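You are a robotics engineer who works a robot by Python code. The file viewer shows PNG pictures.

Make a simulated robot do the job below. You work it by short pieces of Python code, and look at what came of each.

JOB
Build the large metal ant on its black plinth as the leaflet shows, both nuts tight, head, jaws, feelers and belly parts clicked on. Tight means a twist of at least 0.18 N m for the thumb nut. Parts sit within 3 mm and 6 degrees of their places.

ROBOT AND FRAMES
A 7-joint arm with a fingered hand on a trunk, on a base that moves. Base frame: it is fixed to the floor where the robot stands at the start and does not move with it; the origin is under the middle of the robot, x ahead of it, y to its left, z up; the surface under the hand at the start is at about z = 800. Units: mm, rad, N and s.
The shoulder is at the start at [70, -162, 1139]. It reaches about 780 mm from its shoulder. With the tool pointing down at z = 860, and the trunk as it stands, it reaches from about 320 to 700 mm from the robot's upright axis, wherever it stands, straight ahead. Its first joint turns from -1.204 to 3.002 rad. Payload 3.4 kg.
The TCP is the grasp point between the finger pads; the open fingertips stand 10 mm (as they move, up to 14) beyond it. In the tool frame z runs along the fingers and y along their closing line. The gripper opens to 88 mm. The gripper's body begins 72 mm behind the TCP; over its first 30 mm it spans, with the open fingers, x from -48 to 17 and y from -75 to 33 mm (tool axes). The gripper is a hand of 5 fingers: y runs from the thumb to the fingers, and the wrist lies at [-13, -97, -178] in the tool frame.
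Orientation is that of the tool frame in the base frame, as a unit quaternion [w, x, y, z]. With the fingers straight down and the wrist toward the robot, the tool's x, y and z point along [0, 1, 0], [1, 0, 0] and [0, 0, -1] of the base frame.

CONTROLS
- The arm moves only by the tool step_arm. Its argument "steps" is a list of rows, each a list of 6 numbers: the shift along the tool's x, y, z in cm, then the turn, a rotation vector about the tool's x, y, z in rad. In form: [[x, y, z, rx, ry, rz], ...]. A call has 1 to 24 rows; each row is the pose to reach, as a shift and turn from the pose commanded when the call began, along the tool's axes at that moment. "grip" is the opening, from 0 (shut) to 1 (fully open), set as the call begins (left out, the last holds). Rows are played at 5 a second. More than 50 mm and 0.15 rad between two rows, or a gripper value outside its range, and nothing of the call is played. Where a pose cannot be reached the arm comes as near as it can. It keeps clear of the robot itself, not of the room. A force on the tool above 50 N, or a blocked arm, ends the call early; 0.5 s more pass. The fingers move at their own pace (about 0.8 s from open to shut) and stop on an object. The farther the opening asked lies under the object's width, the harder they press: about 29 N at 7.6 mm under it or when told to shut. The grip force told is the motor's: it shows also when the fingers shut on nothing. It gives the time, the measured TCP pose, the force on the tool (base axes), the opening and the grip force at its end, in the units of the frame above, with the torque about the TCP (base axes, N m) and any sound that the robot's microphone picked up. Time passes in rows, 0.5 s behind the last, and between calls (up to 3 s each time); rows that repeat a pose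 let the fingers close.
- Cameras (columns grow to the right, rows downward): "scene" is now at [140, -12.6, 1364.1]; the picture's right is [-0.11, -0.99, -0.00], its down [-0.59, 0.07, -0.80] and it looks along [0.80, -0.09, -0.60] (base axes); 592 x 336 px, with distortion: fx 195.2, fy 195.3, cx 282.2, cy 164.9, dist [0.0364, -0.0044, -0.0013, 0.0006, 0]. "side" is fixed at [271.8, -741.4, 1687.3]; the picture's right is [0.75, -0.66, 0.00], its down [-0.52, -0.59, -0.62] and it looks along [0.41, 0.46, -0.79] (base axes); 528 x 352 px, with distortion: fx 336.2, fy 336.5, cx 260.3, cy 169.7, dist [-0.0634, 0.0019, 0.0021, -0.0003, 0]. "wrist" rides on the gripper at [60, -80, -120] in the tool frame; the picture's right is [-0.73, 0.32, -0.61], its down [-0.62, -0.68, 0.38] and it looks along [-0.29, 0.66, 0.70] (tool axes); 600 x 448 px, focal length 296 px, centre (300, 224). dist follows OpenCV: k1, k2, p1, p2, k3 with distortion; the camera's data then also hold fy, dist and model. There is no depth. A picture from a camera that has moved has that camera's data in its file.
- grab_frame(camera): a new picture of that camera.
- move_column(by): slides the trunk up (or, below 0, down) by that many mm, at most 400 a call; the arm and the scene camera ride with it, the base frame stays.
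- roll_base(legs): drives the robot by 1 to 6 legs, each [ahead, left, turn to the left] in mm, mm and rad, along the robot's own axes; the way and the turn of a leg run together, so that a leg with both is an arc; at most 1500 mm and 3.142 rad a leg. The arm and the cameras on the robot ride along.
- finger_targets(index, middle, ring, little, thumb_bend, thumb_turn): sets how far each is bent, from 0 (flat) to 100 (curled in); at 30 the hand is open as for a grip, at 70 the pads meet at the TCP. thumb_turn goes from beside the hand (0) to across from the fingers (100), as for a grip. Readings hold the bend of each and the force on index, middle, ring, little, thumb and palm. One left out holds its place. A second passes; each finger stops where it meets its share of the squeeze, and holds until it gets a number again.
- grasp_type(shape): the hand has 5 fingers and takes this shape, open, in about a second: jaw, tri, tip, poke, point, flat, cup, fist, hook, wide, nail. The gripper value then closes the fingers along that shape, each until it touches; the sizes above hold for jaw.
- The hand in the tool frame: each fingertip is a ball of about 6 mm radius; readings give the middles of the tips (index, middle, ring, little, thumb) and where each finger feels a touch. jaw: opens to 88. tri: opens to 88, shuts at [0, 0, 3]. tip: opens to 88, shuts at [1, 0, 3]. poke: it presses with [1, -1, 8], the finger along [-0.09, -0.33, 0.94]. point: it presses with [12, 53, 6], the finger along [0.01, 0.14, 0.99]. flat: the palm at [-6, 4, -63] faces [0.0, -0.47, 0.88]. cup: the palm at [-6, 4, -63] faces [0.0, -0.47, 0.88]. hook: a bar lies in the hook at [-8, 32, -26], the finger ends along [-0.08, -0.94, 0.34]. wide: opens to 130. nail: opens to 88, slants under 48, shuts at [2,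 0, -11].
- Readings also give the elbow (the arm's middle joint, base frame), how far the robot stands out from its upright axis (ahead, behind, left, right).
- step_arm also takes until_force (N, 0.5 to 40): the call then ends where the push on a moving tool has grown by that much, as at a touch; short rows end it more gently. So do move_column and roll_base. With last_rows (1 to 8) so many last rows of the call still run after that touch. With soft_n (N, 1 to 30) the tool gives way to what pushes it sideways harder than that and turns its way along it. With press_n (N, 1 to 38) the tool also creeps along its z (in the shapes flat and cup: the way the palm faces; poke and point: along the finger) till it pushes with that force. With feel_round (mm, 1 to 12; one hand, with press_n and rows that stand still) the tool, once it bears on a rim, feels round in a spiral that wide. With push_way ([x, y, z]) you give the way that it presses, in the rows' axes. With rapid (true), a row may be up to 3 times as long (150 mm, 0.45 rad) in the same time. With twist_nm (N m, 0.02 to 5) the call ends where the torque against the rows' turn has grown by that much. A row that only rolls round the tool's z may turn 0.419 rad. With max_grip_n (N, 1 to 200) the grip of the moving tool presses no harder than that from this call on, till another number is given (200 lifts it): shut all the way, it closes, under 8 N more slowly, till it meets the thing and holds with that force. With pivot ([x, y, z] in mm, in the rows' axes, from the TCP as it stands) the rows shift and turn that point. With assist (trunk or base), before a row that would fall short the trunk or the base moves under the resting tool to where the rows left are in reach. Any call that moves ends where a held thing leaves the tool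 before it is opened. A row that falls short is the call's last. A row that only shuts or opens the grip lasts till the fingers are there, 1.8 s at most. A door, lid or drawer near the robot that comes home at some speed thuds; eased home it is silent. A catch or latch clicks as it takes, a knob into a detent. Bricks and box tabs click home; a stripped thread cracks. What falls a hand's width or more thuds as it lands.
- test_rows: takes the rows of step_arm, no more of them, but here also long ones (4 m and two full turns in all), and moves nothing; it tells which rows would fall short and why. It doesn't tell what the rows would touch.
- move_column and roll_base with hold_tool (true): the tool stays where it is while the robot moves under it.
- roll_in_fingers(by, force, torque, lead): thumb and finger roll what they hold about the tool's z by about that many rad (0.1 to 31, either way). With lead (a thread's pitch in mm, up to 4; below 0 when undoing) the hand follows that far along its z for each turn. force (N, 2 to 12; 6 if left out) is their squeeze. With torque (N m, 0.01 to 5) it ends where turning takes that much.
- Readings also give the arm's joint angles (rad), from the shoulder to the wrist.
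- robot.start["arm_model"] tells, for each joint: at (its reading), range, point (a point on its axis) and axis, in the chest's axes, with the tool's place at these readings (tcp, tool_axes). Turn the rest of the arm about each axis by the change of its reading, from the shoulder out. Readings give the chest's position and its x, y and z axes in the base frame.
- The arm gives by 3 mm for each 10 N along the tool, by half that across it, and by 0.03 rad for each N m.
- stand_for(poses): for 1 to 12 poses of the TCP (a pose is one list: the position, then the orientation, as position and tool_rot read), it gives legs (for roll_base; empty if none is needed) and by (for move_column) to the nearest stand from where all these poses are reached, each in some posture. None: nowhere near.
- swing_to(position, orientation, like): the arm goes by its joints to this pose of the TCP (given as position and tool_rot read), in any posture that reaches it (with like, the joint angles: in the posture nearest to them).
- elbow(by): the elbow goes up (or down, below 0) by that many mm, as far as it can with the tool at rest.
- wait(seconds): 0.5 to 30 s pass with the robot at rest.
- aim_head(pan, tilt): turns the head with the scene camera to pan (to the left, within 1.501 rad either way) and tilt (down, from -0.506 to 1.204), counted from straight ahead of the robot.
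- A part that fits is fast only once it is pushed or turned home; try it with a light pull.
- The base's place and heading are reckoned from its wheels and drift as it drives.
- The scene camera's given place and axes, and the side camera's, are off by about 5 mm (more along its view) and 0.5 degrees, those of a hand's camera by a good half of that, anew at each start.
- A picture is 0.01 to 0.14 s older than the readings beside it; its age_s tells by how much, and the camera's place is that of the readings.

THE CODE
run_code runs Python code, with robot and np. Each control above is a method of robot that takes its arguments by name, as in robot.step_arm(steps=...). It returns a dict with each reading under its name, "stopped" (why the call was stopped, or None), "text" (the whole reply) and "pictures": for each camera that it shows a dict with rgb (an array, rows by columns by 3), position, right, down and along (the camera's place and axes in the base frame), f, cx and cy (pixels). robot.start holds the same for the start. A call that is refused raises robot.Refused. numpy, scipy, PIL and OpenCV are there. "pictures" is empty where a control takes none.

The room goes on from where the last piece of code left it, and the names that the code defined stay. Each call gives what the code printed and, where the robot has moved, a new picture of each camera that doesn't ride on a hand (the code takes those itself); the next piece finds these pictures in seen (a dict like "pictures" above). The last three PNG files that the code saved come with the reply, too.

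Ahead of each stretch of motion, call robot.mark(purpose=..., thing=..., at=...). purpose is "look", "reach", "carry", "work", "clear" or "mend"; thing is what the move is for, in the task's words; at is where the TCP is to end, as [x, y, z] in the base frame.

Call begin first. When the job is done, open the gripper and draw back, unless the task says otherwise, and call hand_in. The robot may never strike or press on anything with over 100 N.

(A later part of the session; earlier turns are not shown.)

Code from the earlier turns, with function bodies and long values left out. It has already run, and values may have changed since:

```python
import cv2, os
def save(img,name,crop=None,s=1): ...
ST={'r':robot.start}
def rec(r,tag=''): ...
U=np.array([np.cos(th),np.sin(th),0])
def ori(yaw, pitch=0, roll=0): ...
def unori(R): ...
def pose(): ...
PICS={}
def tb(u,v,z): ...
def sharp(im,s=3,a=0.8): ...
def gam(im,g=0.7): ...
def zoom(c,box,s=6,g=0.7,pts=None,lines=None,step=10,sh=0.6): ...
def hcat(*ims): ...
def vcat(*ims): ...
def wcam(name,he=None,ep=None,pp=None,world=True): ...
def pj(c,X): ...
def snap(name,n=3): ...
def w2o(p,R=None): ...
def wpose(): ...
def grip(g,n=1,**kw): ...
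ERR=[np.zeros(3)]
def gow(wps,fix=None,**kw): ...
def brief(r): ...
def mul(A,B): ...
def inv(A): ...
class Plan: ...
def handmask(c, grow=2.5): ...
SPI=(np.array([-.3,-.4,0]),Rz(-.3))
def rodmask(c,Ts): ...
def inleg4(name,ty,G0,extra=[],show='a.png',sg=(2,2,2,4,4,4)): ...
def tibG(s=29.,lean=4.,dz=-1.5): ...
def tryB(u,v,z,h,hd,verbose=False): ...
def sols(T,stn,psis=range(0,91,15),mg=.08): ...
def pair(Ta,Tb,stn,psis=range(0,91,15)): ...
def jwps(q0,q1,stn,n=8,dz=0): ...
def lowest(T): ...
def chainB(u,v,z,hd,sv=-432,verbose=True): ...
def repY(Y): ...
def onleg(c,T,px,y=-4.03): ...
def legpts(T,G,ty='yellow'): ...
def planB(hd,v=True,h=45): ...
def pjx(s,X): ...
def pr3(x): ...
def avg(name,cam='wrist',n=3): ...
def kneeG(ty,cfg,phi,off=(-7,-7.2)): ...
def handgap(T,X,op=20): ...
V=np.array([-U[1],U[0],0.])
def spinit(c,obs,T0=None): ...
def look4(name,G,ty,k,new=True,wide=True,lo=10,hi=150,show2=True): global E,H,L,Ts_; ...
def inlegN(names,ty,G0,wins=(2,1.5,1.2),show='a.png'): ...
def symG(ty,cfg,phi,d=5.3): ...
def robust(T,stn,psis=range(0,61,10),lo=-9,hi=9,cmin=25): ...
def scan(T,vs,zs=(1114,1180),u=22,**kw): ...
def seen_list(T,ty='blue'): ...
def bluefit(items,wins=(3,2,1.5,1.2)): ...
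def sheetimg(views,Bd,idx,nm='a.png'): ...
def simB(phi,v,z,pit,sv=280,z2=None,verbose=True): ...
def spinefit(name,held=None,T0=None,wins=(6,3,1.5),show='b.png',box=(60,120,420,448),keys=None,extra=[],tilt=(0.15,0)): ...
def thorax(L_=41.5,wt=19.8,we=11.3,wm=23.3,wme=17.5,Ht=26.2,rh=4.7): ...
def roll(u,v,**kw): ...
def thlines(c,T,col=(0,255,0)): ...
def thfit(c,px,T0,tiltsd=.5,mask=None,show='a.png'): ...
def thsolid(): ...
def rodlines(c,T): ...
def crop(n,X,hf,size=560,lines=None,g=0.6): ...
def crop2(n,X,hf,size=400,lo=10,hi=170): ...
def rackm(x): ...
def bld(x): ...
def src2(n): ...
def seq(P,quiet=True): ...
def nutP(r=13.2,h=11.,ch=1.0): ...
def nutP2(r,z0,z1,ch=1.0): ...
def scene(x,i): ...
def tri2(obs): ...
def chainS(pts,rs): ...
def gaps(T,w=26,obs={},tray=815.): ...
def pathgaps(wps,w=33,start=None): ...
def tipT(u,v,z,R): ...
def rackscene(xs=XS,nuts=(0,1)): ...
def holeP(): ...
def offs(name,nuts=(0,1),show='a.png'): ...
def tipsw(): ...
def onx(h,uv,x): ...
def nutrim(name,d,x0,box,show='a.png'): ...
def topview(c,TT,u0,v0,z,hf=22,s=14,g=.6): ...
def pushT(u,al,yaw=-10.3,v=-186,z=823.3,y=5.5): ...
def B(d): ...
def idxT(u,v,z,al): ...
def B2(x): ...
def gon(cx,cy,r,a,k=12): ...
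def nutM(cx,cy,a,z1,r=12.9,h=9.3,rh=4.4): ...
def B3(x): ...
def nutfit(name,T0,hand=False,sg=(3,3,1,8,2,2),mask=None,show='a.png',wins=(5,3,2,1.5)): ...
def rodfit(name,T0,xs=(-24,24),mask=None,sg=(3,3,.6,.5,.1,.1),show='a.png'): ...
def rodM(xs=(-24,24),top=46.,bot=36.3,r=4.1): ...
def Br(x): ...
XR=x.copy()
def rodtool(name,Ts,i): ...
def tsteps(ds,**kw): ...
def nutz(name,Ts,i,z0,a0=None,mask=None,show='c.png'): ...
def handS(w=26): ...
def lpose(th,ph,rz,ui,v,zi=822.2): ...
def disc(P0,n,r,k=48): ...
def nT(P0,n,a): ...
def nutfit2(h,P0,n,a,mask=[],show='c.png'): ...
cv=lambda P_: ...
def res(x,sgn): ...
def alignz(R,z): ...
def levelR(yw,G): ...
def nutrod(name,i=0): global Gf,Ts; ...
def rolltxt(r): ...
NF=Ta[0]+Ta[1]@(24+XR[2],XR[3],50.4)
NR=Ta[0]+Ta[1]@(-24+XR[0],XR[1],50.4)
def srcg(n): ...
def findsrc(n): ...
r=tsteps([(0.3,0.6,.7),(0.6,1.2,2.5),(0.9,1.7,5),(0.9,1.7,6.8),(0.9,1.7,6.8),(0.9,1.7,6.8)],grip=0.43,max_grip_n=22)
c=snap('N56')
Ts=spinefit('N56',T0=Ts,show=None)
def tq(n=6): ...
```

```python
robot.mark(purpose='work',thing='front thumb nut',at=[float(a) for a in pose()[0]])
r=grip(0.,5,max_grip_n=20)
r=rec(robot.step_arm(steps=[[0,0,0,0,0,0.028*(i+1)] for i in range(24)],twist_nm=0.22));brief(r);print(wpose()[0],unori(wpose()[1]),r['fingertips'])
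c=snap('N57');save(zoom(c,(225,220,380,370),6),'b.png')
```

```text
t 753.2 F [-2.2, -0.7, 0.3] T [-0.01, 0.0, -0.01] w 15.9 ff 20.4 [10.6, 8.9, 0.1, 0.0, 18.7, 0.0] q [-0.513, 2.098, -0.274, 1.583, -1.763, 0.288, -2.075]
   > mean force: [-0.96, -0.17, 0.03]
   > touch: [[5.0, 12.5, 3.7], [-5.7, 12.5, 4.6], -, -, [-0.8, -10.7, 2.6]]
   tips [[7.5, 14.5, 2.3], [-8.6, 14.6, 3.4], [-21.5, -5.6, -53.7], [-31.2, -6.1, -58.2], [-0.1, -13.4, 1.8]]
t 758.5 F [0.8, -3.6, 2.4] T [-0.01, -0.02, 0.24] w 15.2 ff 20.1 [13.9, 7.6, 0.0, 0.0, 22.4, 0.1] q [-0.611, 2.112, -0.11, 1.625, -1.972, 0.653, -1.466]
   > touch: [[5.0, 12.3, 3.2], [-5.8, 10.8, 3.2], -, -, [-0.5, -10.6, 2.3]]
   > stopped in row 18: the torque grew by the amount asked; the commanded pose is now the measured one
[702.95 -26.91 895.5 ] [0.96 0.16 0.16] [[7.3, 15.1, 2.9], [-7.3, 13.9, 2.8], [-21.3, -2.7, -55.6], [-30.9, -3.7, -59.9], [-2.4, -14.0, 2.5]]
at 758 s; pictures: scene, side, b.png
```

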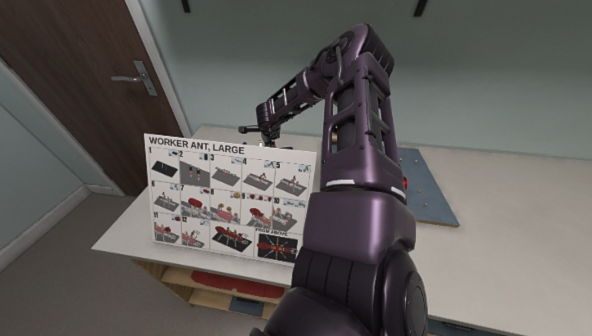

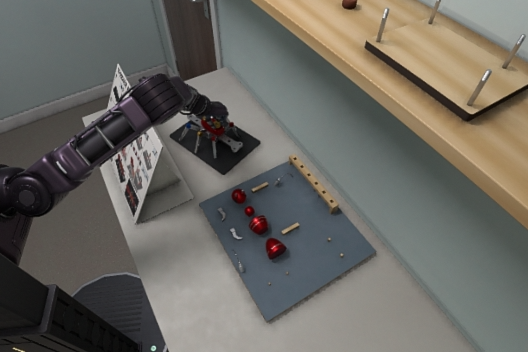

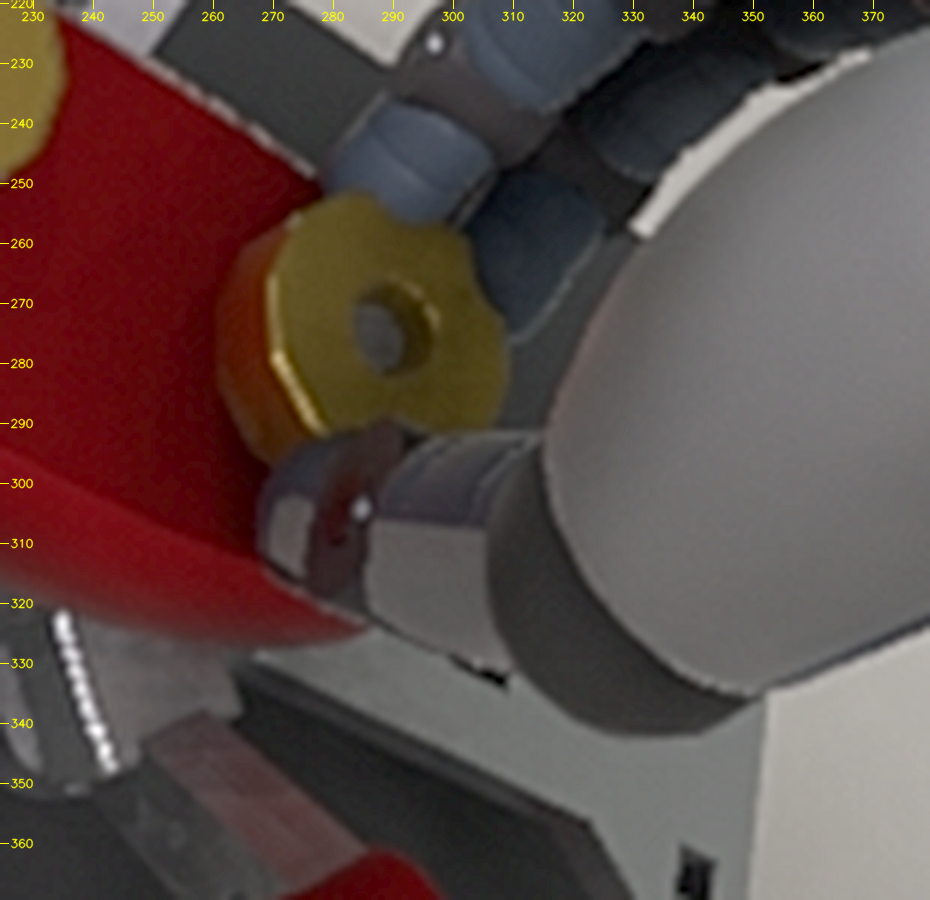

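```python
r=rec(robot.step_arm(steps=[[0,0,0,0,0,a] for a in (0.02,0.04,0.06,0.06)]));brief(r);print(wpose()[0],unori(wpose()[1]),r['fingertips'])
c=snap('N58');save(zoom(c,(225,220,380,370),6),'b.png')
```

```text
t 759.3 F [0.8, -4.2, 1.9] T [0.0, 0.02, 0.27] w 15.8 ff 19.7 [13.8, 7.3, 0.0, 0.0, 22.6, 0.0] q [-0.627, 2.121, -0.096, 1.623, -1.958, 0.688, -1.422]
   > touch: [[6.2, 13.8, 3.6], [-5.9, 10.8, 3.1], -, -, [-0.4, -10.7, 2.1]]
[702.55 -26.82 896.4 ] [-2.36  0.15  0.33] [[7.0, 15.6, 3.1], [-7.3, 13.9, 2.8], [-21.3, -2.7, -55.6], [-30.9, -3.7, -59.9], [-1.1, -14.3, 2.4]]
at 759 s; pictures: scene, side, b.png
```

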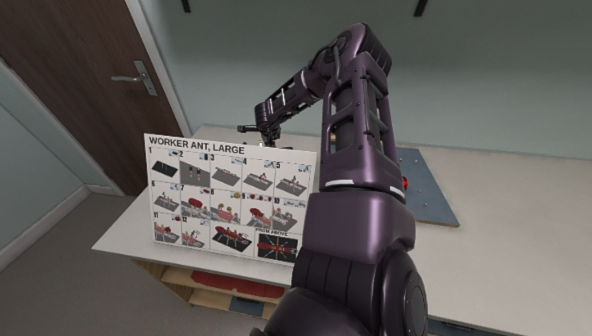

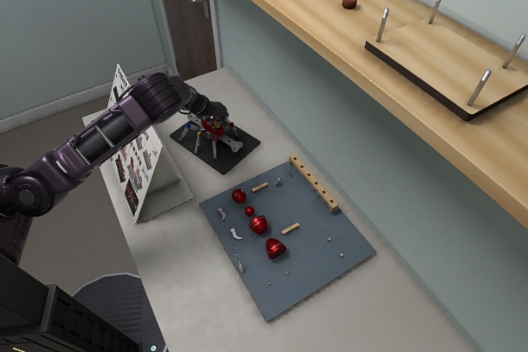

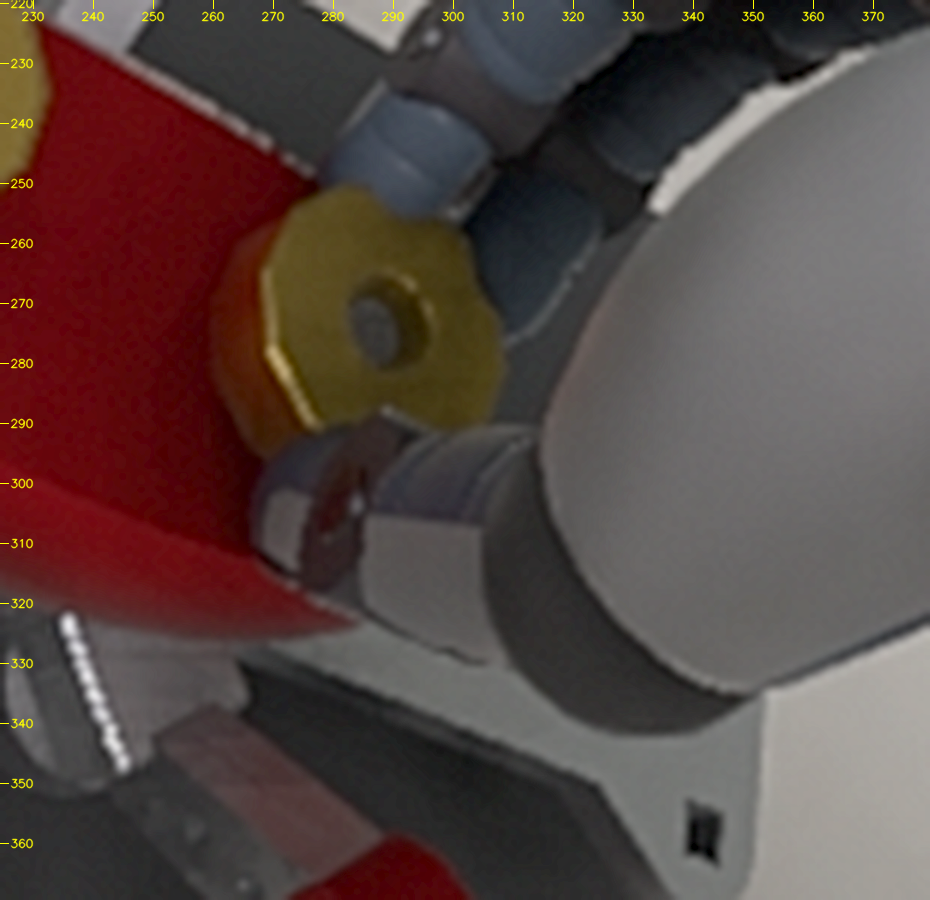

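```python
Ts2=spinefit('N58',T0=Ts,show='a.png')
Ta=mul(Ts2,inv(SPI))
XF=Ta[0]+Ta[1]@(24+XR[2],XR[3],50.6);XRr=Ta[0]+Ta[1]@(-24+XR[0],XR[1],50.4);print(XF,XRr,wpose()[0])
p,R=wpose()
for yw in (15,20):
    pl=Plan();wps=[(p+[0,0,18],ori(0)),(XRr+[0,-8,19],ori(yw)),(XRr+[0,0,9],ori(yw))]
    pl.go(wps);pl.go([(XRr,ori(yw))]);pl.go([(XRr,ori(yw-30))])
```

```text
edgefit n 248 median 0.12 x [699.96  -1.09 846.71 -81.14] sd [0.11 0.07 0.23 0.06]
[702.94 -24.43 897.24] [695.52  23.05 897.17] [702.55 -26.82 896.4 ]
go       ok clr  51 mg 0.40 |q6| 0.52 [-0.7   2.17 -0.01  1.57 -1.87  0.52 -1.71] psi 39 clr 54 [679. 152. 906.] [15. -0.  0.]
go       ok clr  50 mg 0.40 |q6| 0.51 [-0.73  2.16  0.    1.57 -1.9   0.51 -1.68] psi 39 clr 50 [679. 152. 897.] [15. -0.  0.]
go       ok clr  40 mg 0.27 |q6| 0.52 [-0.86  2.29  0.1   1.51 -1.76  0.83 -1.25] psi 34 clr 40 [679. 152. 897.] [-15.   0.   0.]
go       ok clr  51 mg 0.41 |q6| 0.46 [-0.68  2.15 -0.03  1.56 -1.83  0.46 -1.84] psi 39 clr 57 [679. 152. 906.] [20. -0.  0.]
go       ok clr  53 mg 0.42 |q6| 0.46 [-0.71  2.14 -0.01  1.56 -1.87  0.46 -1.8 ] psi 39 clr 53 [679. 152. 897.] [20. -0.  0.]
go       ok clr  41 mg 0.30 |q6| 0.46 [-0.84  2.26  0.09  1.53 -1.81  0.78 -1.31] psi 35 clr 41 [679. 152. 897.] [-10.   0.   0.]
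at 759 s; pictures: a.png
```

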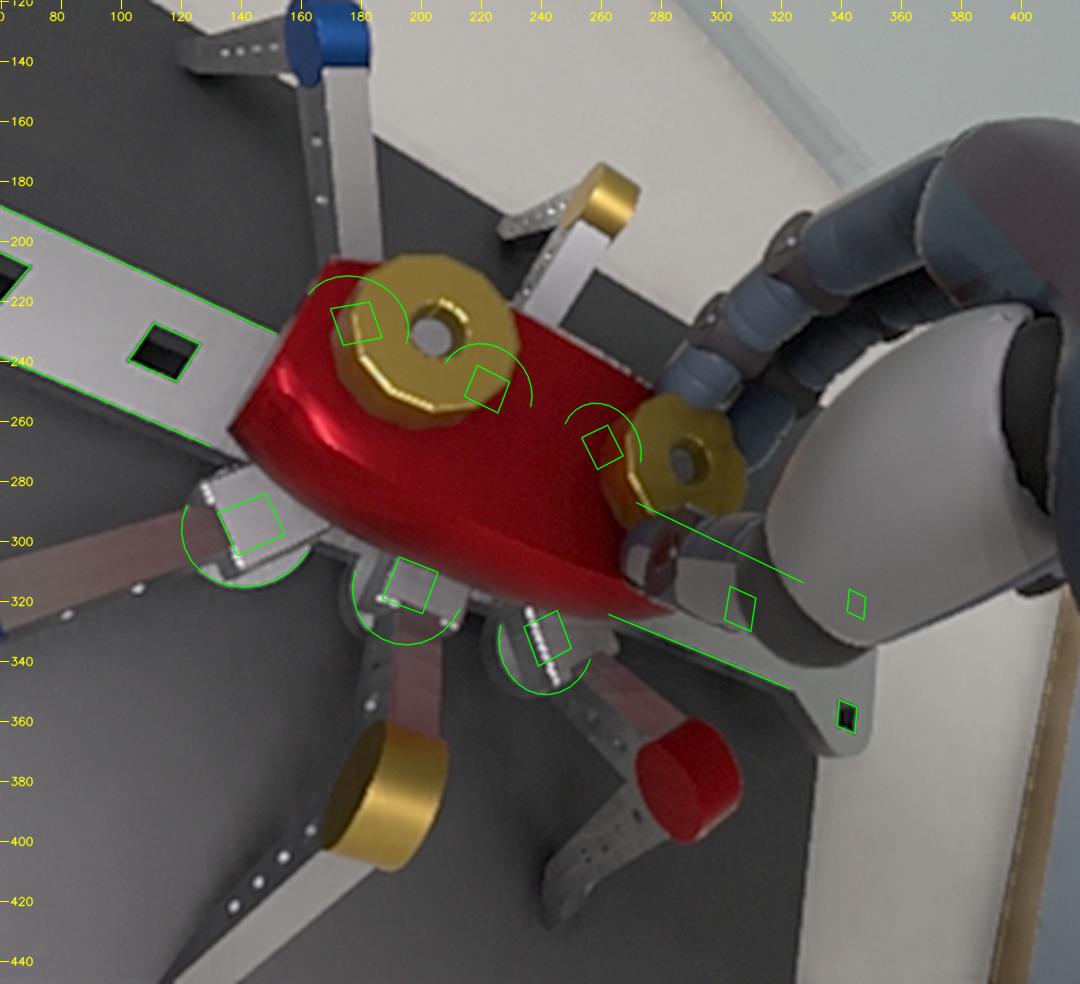

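```python
robot.mark(purpose='reach',thing='rear thumb nut',at=[float(a) for a in w2o(XRr)])
p,R=wpose();ERR[0]=np.zeros(3)
r=gow([(p+[0,0,.8],R,0.5),(p+[0,0,19],ori(1),8),(XRr+[-.5,-10,20],ori(17),14,.07),(XRr+[-.7,-1,11],ori(19),7)],grip=0.47,fix=0)
c=snap('N59');Ts=spinefit('N59',T0=Ts2,show=None);print(rodtool('N59',Ts,1))
save(zoom(c,(200,200,380,370),5),'b.png')
```

```text
t 763.1 F [0.3, -0.4, -0.2] T [0.0, 0.0, 0.01] w 42.0 ff 0.1 [0.0, 0.0, 0.0, 0.0, 0.0, 0.0] q [-0.66, 2.155, -0.038, 1.59, -1.866, 0.496, -1.782]
   world [694.31  22.29 907.2 ] [18.69 -0.05 -0.32] err [-0.51  0.26 -0.97] psi 40 clear 55
edgefit n 458 median 0.16 x [698.19  -2.76 846.67 -81.08] sd [0.09 0.07 0.18 0.03]
[-0.59 -0.83 14.71]
at 763 s; pictures: scene, side, a.png, b.png
```

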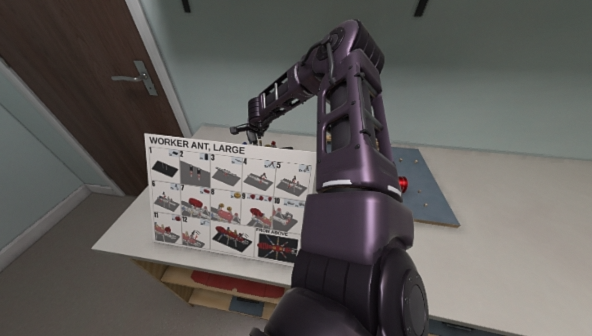

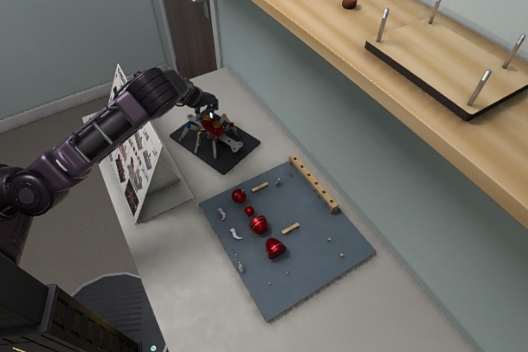

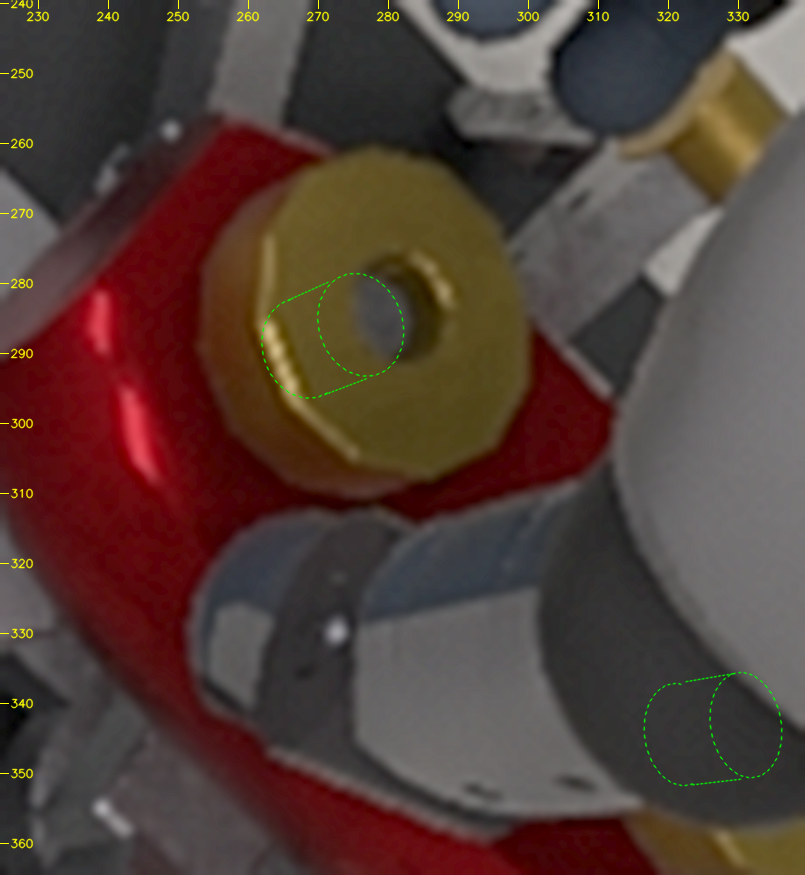

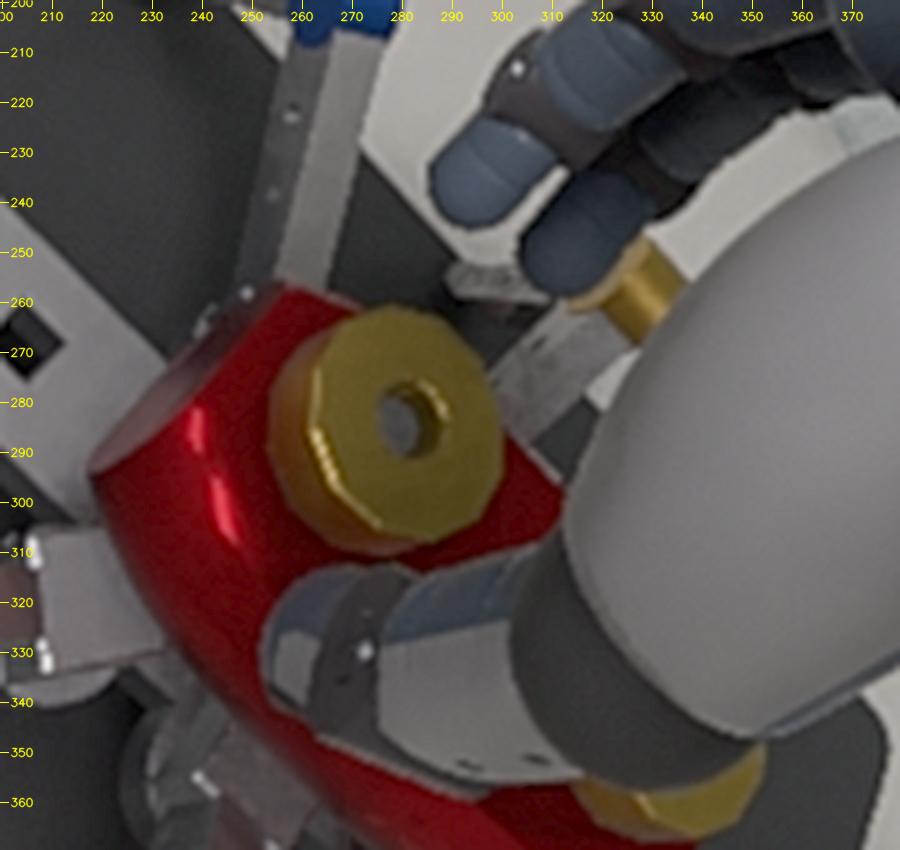

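```python
r=tsteps([(-.4,-.7,2.5),(-.8,-1.3,6.5),(-.8,-1.3,9.6)])
robot.mark(purpose='work',thing='rear thumb nut',at=[float(a) for a in pose()[0]])
r=grip(0.,5,max_grip_n=20)
c=snap('N60');a_=zoom(c,(235,230,340,330),5)
r=rec(robot.step_arm(steps=[[0,0,0,0,0,0.026*(i+1)] for i in range(24)],twist_nm=0.24));brief(r);print(wpose()[0],unori(wpose()[1]),r['fingertips'])
c=snap('N61');save(hcat(a_,zoom(c,(235,230,340,330),5)),'b.png')
```

```text
t 764.5 F [-0.4, 0.3, -0.7] T [0.01, -0.02, 0.02] w 42.0 ff 0.1 [0.0, 0.1, 0.0, 0.0, 0.1, 0.1] q [-0.684, 2.143, -0.028, 1.59, -1.906, 0.49, -1.747]
   moved [-1.1   0.07 -8.7 ] world [693.2   22.36 898.5 ] [18.53 -0.05 -0.32] clear 51
t 766.8 F [0.3, 0.9, -1.1] T [0.05, -0.03, -0.03] w 17.9 ff 14.0 [5.8, 6.5, 0.0, 0.1, 11.9, 0.1] q [-0.684, 2.143, -0.028, 1.59, -1.908, 0.49, -1.745]
   > mean force: [0.46, 0.4, 0.07]
   > touch: [[6.8, 11.1, 2.5], [-6.0, 12.2, 2.6], -, -, [0.1, -10.4, 1.4]]
   tips [[7.4, 14.8, 3.1], [-7.1, 16.9, 3.1], [-21.1, -6.2, -52.5], [-30.0, -6.8, -57.0], [1.4, -15.1, 2.0]]
t 771.6 F [-1.6, 2.4, -0.8] T [0.02, -0.05, 0.2] w 16.6 ff 19.6 [9.8, 10.7, 0.0, 0.0, 18.3, 0.1] q [-0.775, 2.22, 0.051, 1.578, -1.887, 0.705, -1.412]
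   > touch: [[6.8, 10.8, 2.9], [-6.6, 12.4, 2.9], -, -, [0.9, -10.8, 1.8]]
   > stopped in row 14: the torque grew by the amount asked; the commanded pose is now the measured one
[694.84  24.8  898.9 ] [-0.5  -0.08 -0.24] [[7.9, 13.3, 3.2], [-6.3, 17.5, 3.5], [-21.3, -3.2, -55.4], [-31.3, -5.5, -59.1], [0.2, -14.9, 1.5]]
at 772 s; pictures: scene, side, b.png
```

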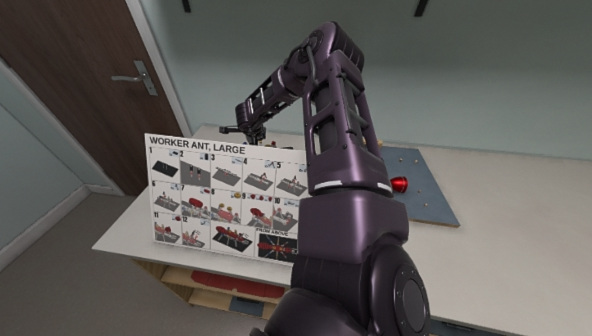

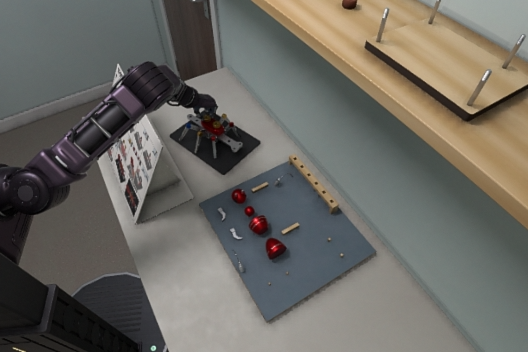

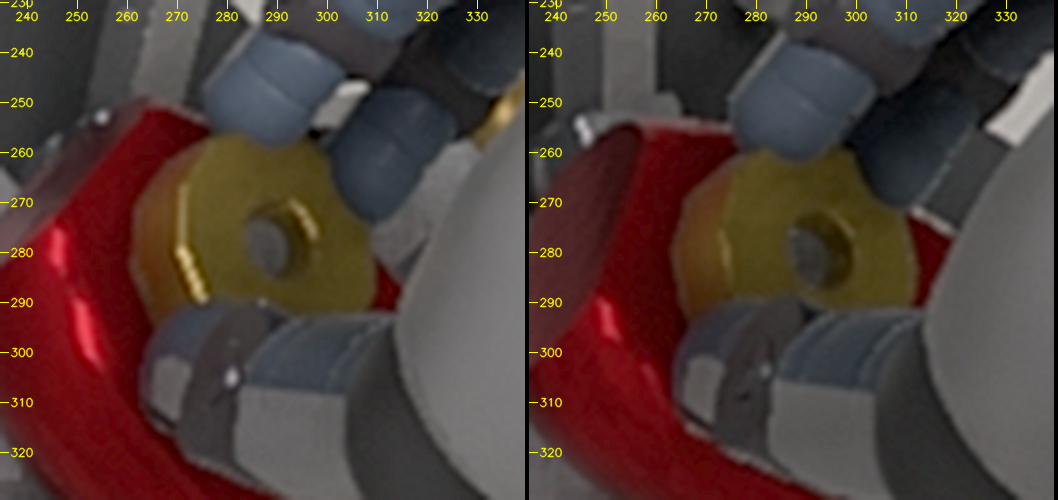

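```python
r=rec(robot.step_arm(steps=[[0,0,0,0,0,a] for a in (0.025,0.05,0.075,0.1,0.11,0.11)]));brief(r);print(wpose()[0],unori(wpose()[1]),r['fingertips'])
c=snap('N62');save(hcat(zoom(wcam('N61'),(235,230,340,330),5),zoom(c,(235,230,340,330),5)),'b.png')
```

```text
t 773.0 F [2.7, 3.1, -0.4] T [0.01, -0.02, 0.25] w 16.6 ff 19.6 [11.9, 12.1, 0.1, 0.0, 17.9, 0.0] q [-0.803, 2.251, 0.07, 1.562, -1.841, 0.768, -1.335]
   > touch: [[6.1, 11.3, 3.2], [-5.7, 13.9, 2.5], -, -, [1.0, -11.9, 2.5]]
[694.84  25.   899.  ] [-6.74 -0.21 -0.42] [[7.9, 13.3, 3.2], [-6.3, 17.5, 3.5], [-21.3, -3.2, -55.4], [-31.3, -5.5, -59.1], [1.0, -14.7, 1.8]]
at 773 s; pictures: scene, side, b.png
```

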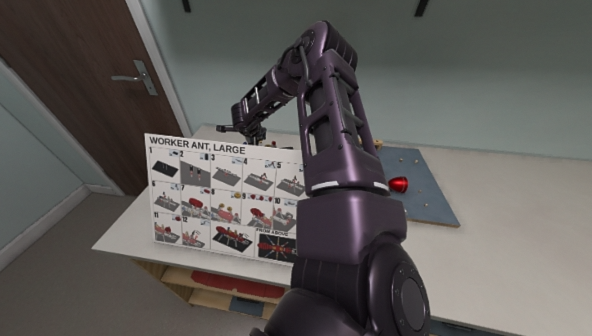

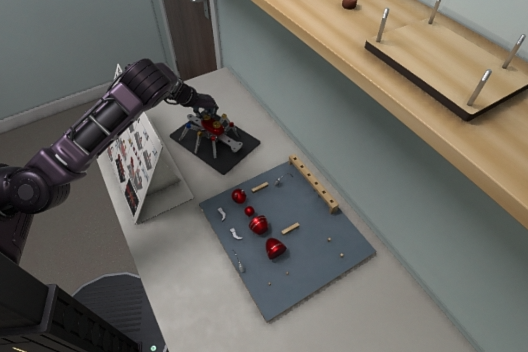

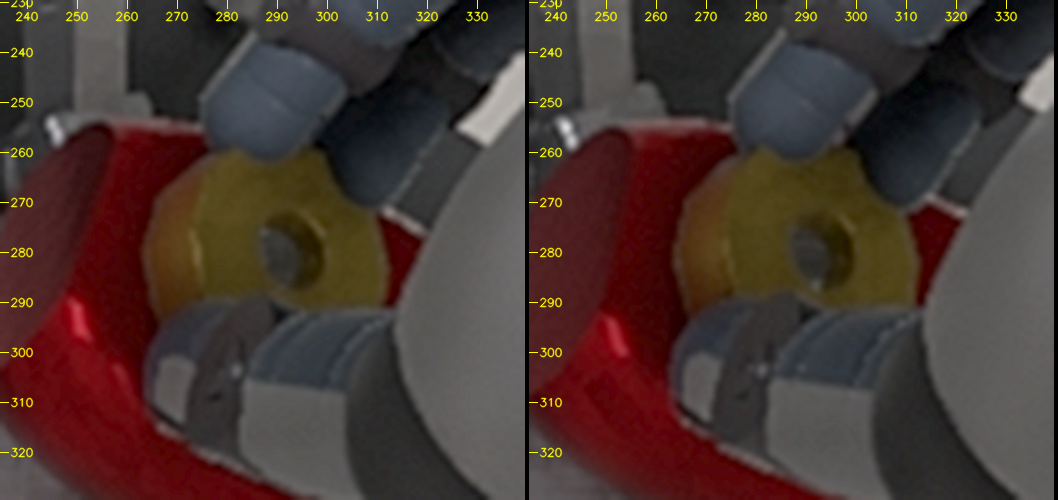

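```python
Ts2=spinefit('N62',T0=Ts,show=None)
print([k for k in PICS if k[0] in 'LB'],PICS['L1']['rgb'].shape)
save(zoom(PICS['L1'],(0,0,592,448),2,step=50),'a.png')
```

```text
edgefit n 360 median 0.10 x [698.66  -1.01 847.61 -81.29] sd [0.09 0.07 0.21 0.03]
['L1', 'B1', 'B2', 'B3', 'B4', 'B5', 'B6', 'B7', 'B8', 'B9', 'B10', 'B11', 'B12', 'B13', 'B14', 'B15', 'B16', 'B17', 'B18', 'B19', 'B20', 'B21'] (448, 600, 3)
at 773 s; pictures: a.png
```

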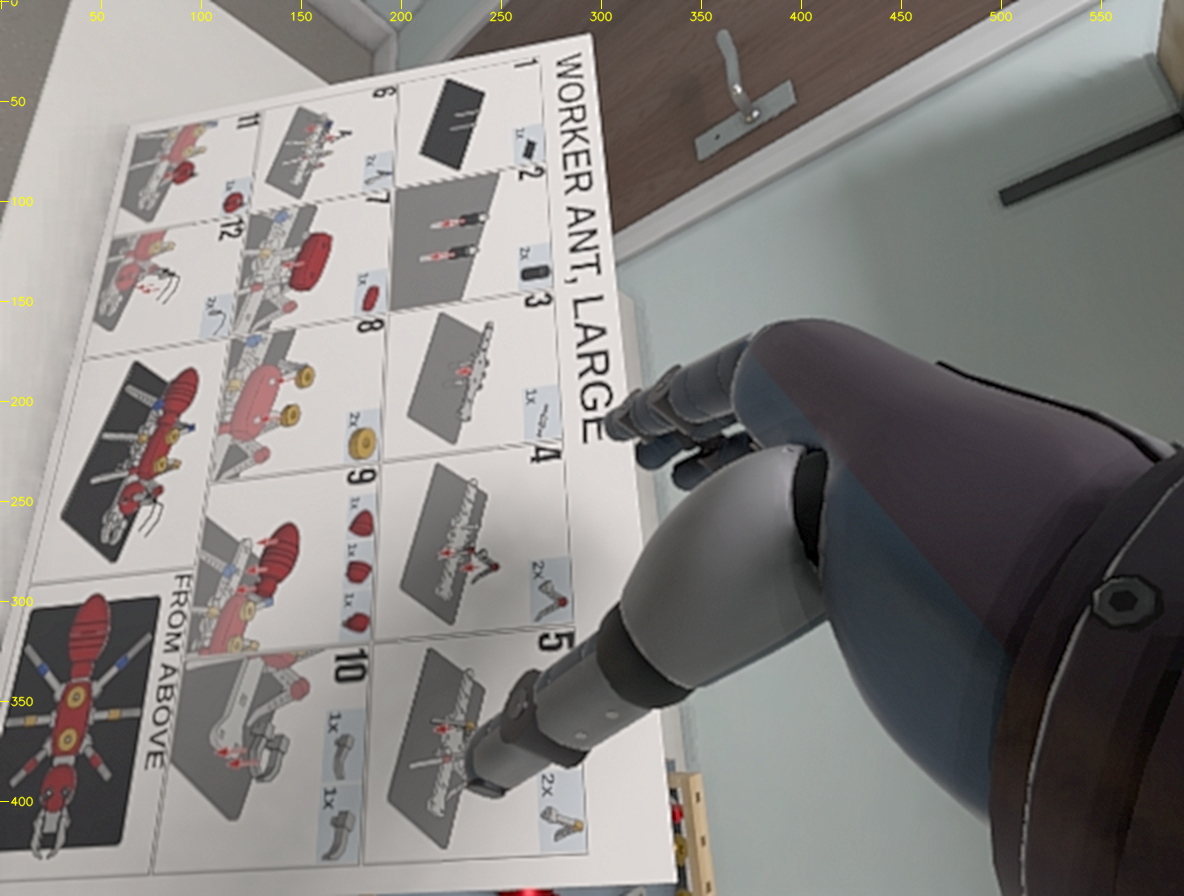

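```python
def rect(c,quad,W=640,H=520,g=.9):
    Mh=cv2.getPerspectiveTransform(np.float32([[0,0],[W,0],[W,H],[0,H]]),np.float32(quad))
    im=cv2.warpPerspective(c['rgb'],Mh,(W,H),flags=cv2.INTER_LANCZOS4|cv2.WARP_INVERSE_MAP);return np.ascontiguousarray(gam(sharp(im,5,.9),g))
c=PICS['L1']
p9=rect(c,[(190,232),(185,323),(92,331),(104,241)]);p10=rect(c,[(185,323),(180,432),(76,437),(92,331)])
p11=rect(c,[(130,55),(124,105),(53,117),(64,63)]);p12=rect(c,[(124,105),(114,168),(41,179),(53,117)])
pa=rect(c,[(114,168),(98,285),(15,293),(41,179)],900,560);pb=rect(c,[(98,285),(76,437),(-18,442),(15,293)],1000,600)
save(vcat(hcat(p9,p10),hcat(p11,p12)),'a.png');save(pa,'b.png');save(pb,'c.png')
```

```text
at 773 s; pictures: a.png, b.png, c.png
```

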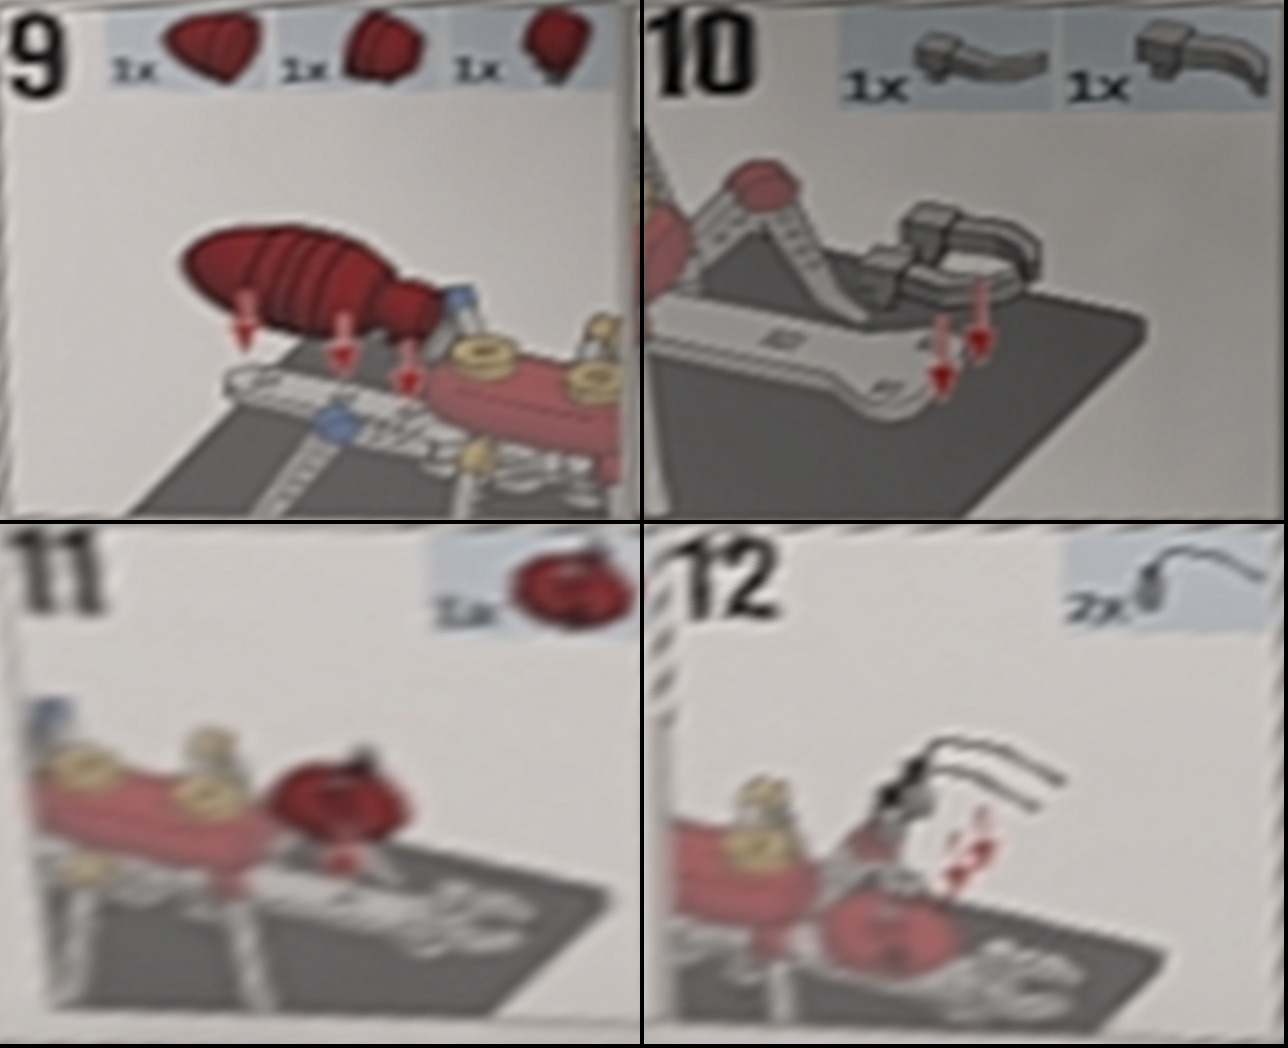

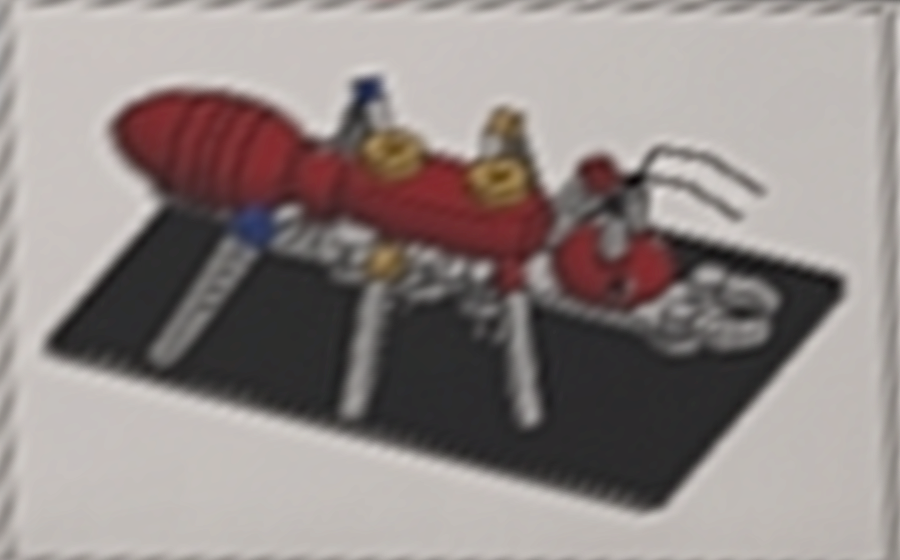

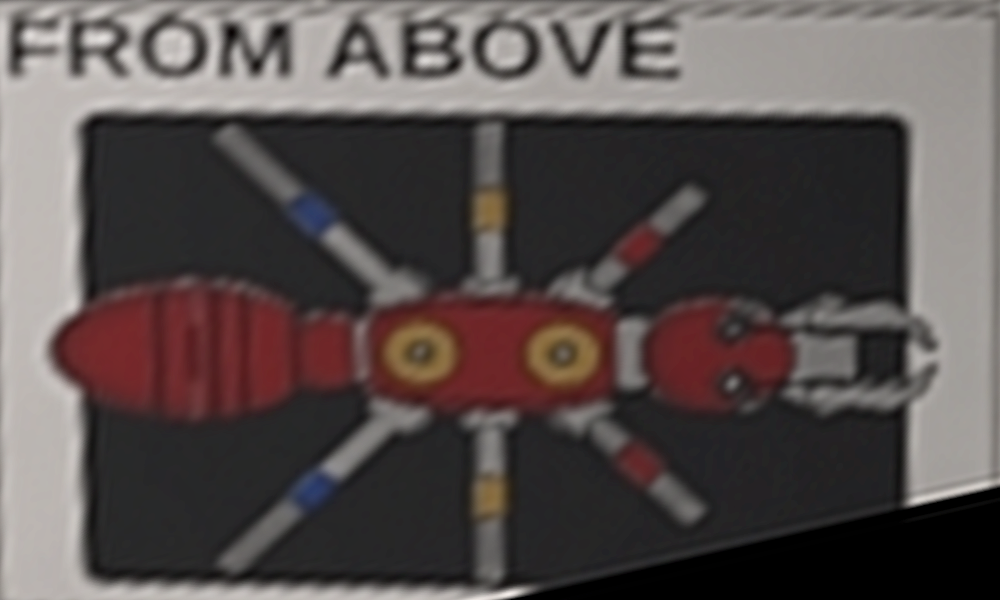

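```python
def views(X,maxd=330,minang=0):
    out=[]
    for n in PICS:
        if PICS[n]['rgb'].shape[:2]!=(448,600) or n=='L1': continue
        try: c=wcam(n)
        except Exception as e: continue
        Xc=(X-c['position'])@c['M']
        if Xc[2]<40: continue
        uv=pj(c,X);d=np.linalg.norm(Xc)
        if not(30<uv[0]<570 and 30<uv[1]<418) or d>maxd: continue
        if any(cv2.pointPolygonTest(np.array(m,np.float32),(float(uv[0]),float(uv[1])),True)>-8 for m in handmask(c)): continue
        dv=(X-c['position'])/d;out.append((round(d),n,round(np.degrees(np.arctan2(dv@V,dv@U))),round(np.degrees(np.arcsin(-dv[2]))),uv.round().tolist()))
    return sorted(out)
for k,X in dict(head=tb(638,-138,835),pet=tb(638,-205,830),mid=tb(638,-262,835),tip=tb(635,-350,835)).items():
    print(k,views(X,300)[:25])
```

```text
head [(138, 'G1', 41, 64, [204.0, 273.0]), (168, 'T5', 36, 69, [184.0, 299.0]), (218, 'G1b', 41, 73, [153.0, 308.0]), (237, 'T4', -55, 72, [175.0, 336.0]), (238, 'T2', -58, 72, [180.0, 340.0]), (238, 'T3', -59, 71, [184.0, 341.0]), (282, 'Y1', 90, 53, [75.0, 111.0]), (299, 'T7', 80, 45, [86.0, 86.0])]
pet [(156, 'B3', -27, 75, [135.0, 322.0]), (156, 'B4', -28, 77, [125.0, 328.0]), (199, 'B2', -34, 78, [111.0, 340.0]), (227, 'B1', -161, 73, [98.0, 417.0]), (251, 'Y1', 91, 65, [37.0, 191.0]), (261, 'T7', 75, 56, [99.0, 165.0]), (264, 'R5', -120, 75, [157.0, 387.0]), (295, 'Y6', 91, 46, [111.0, 100.0])]
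mid [(121, 'G2a', -173, 86, [34.0, 414.0]), (121, 'G2b', -173, 87, [34.0, 413.0]), (167, 'B4', -67, 61, [225.0, 400.0]), (168, 'B3', -65, 60, [233.0, 393.0]), (201, 'T6', -77, 89, [46.0, 387.0]), (209, 'B2', -67, 65, [195.0, 398.0]), (211, 'G5i', -37, 77, [109.0, 337.0]), (229, 'R1', -124, 65, [192.0, 385.0]), (230, 'T7', 66, 67, [113.0, 235.0]), (235, 'B1', -128, 65, [175.0, 334.0]), (251, 'Y35', 16, 35, [218.0, 38.0]), (254, 'Y6', 91, 54, [62.0, 133.0]), (277, 'R5', -106, 64, [228.0, 348.0])]
tip [(150, 'G2a', -97, 53, [293.0, 411.0]), (150, 'G2b', -97, 53, [292.0, 411.0]), (150, 'X3', 56, 54, [31.0, 127.0]), (164, 'X2', 56, 58, [31.0, 154.0]), (169, 'B13', 102, 67, [221.0, 376.0]), (170, 'B14', 101, 68, [220.0, 379.0]), (174, 'X4', 56, 59, [36.0, 164.0]), (185, 'R3', -175, 45, [254.0, 406.0]), (185, 'R4', -175, 45, [253.0, 401.0]), (208, 'B12', 99, 72, [192.0, 373.0]), (214, 'T7', -7, 81, [132.0, 376.0]), (219, 'R2', -169, 53, [195.0, 403.0]), (221, 'T6', -91, 66, [219.0, 392.0]), (221, 'Y36', -5, 29, [290.0, 132.0]), (223, 'Y37', -5, 29, [290.0, 132.0]), (244, 'Y35', -9, 36, [262.0, 160.0]), (278, 'B1', -111, 50, [247.0, 259.0])]
at 773 s; pictures: none, as the robot has not moved
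```

```python
def gallery(names,X,mm=45,size=420,g=.6,cols=3,lines=None):
    ims=[]
    for n in names:
        c=wcam(n);uv=pj(c,X);Xc=(X-c['position'])@c['M'];hf=mm*296.3/Xc[2]
        P=cv2.copyMakeBorder(c['rgb'],200,200,200,200,cv2.BORDER_CONSTANT);b=np.round([uv[0]-hf,uv[1]-hf,uv[0]+hf,uv[1]+hf]).astype(int)
        im=zoom(c,b,size/(2*hf),g=g,step=20,lines=lines(c) if lines else None);o=np.zeros((size+4,size+4,3),np.uint8);im=im[:size,:size];o[:im.shape[0],:im.shape[1]]=im
        cv2.putText(o,n,(size-60,size-10),0,.6,(0,255,0),2);ims.append(o)
    while len(ims)%cols: ims.append(np.zeros_like(ims[0]))
    return np.vstack([np.hstack(ims[i:i+cols]) for i in range(0,len(ims),cols)])
save(gallery(['B3','B2','T7','R5','Y1','Y6'],tb(638,-205,830),30),'a.png')
save(gallery(['B4','B2','T7','G5i','R1','Y35'],tb(638,-262,835),38),'b.png')
save(gallery(['G2a','X2','B13','R3','T7','Y36'],tb(635,-350,835),42),'c.png')
```

```text
at 773 s; pictures: a.png, b.png, c.png
```

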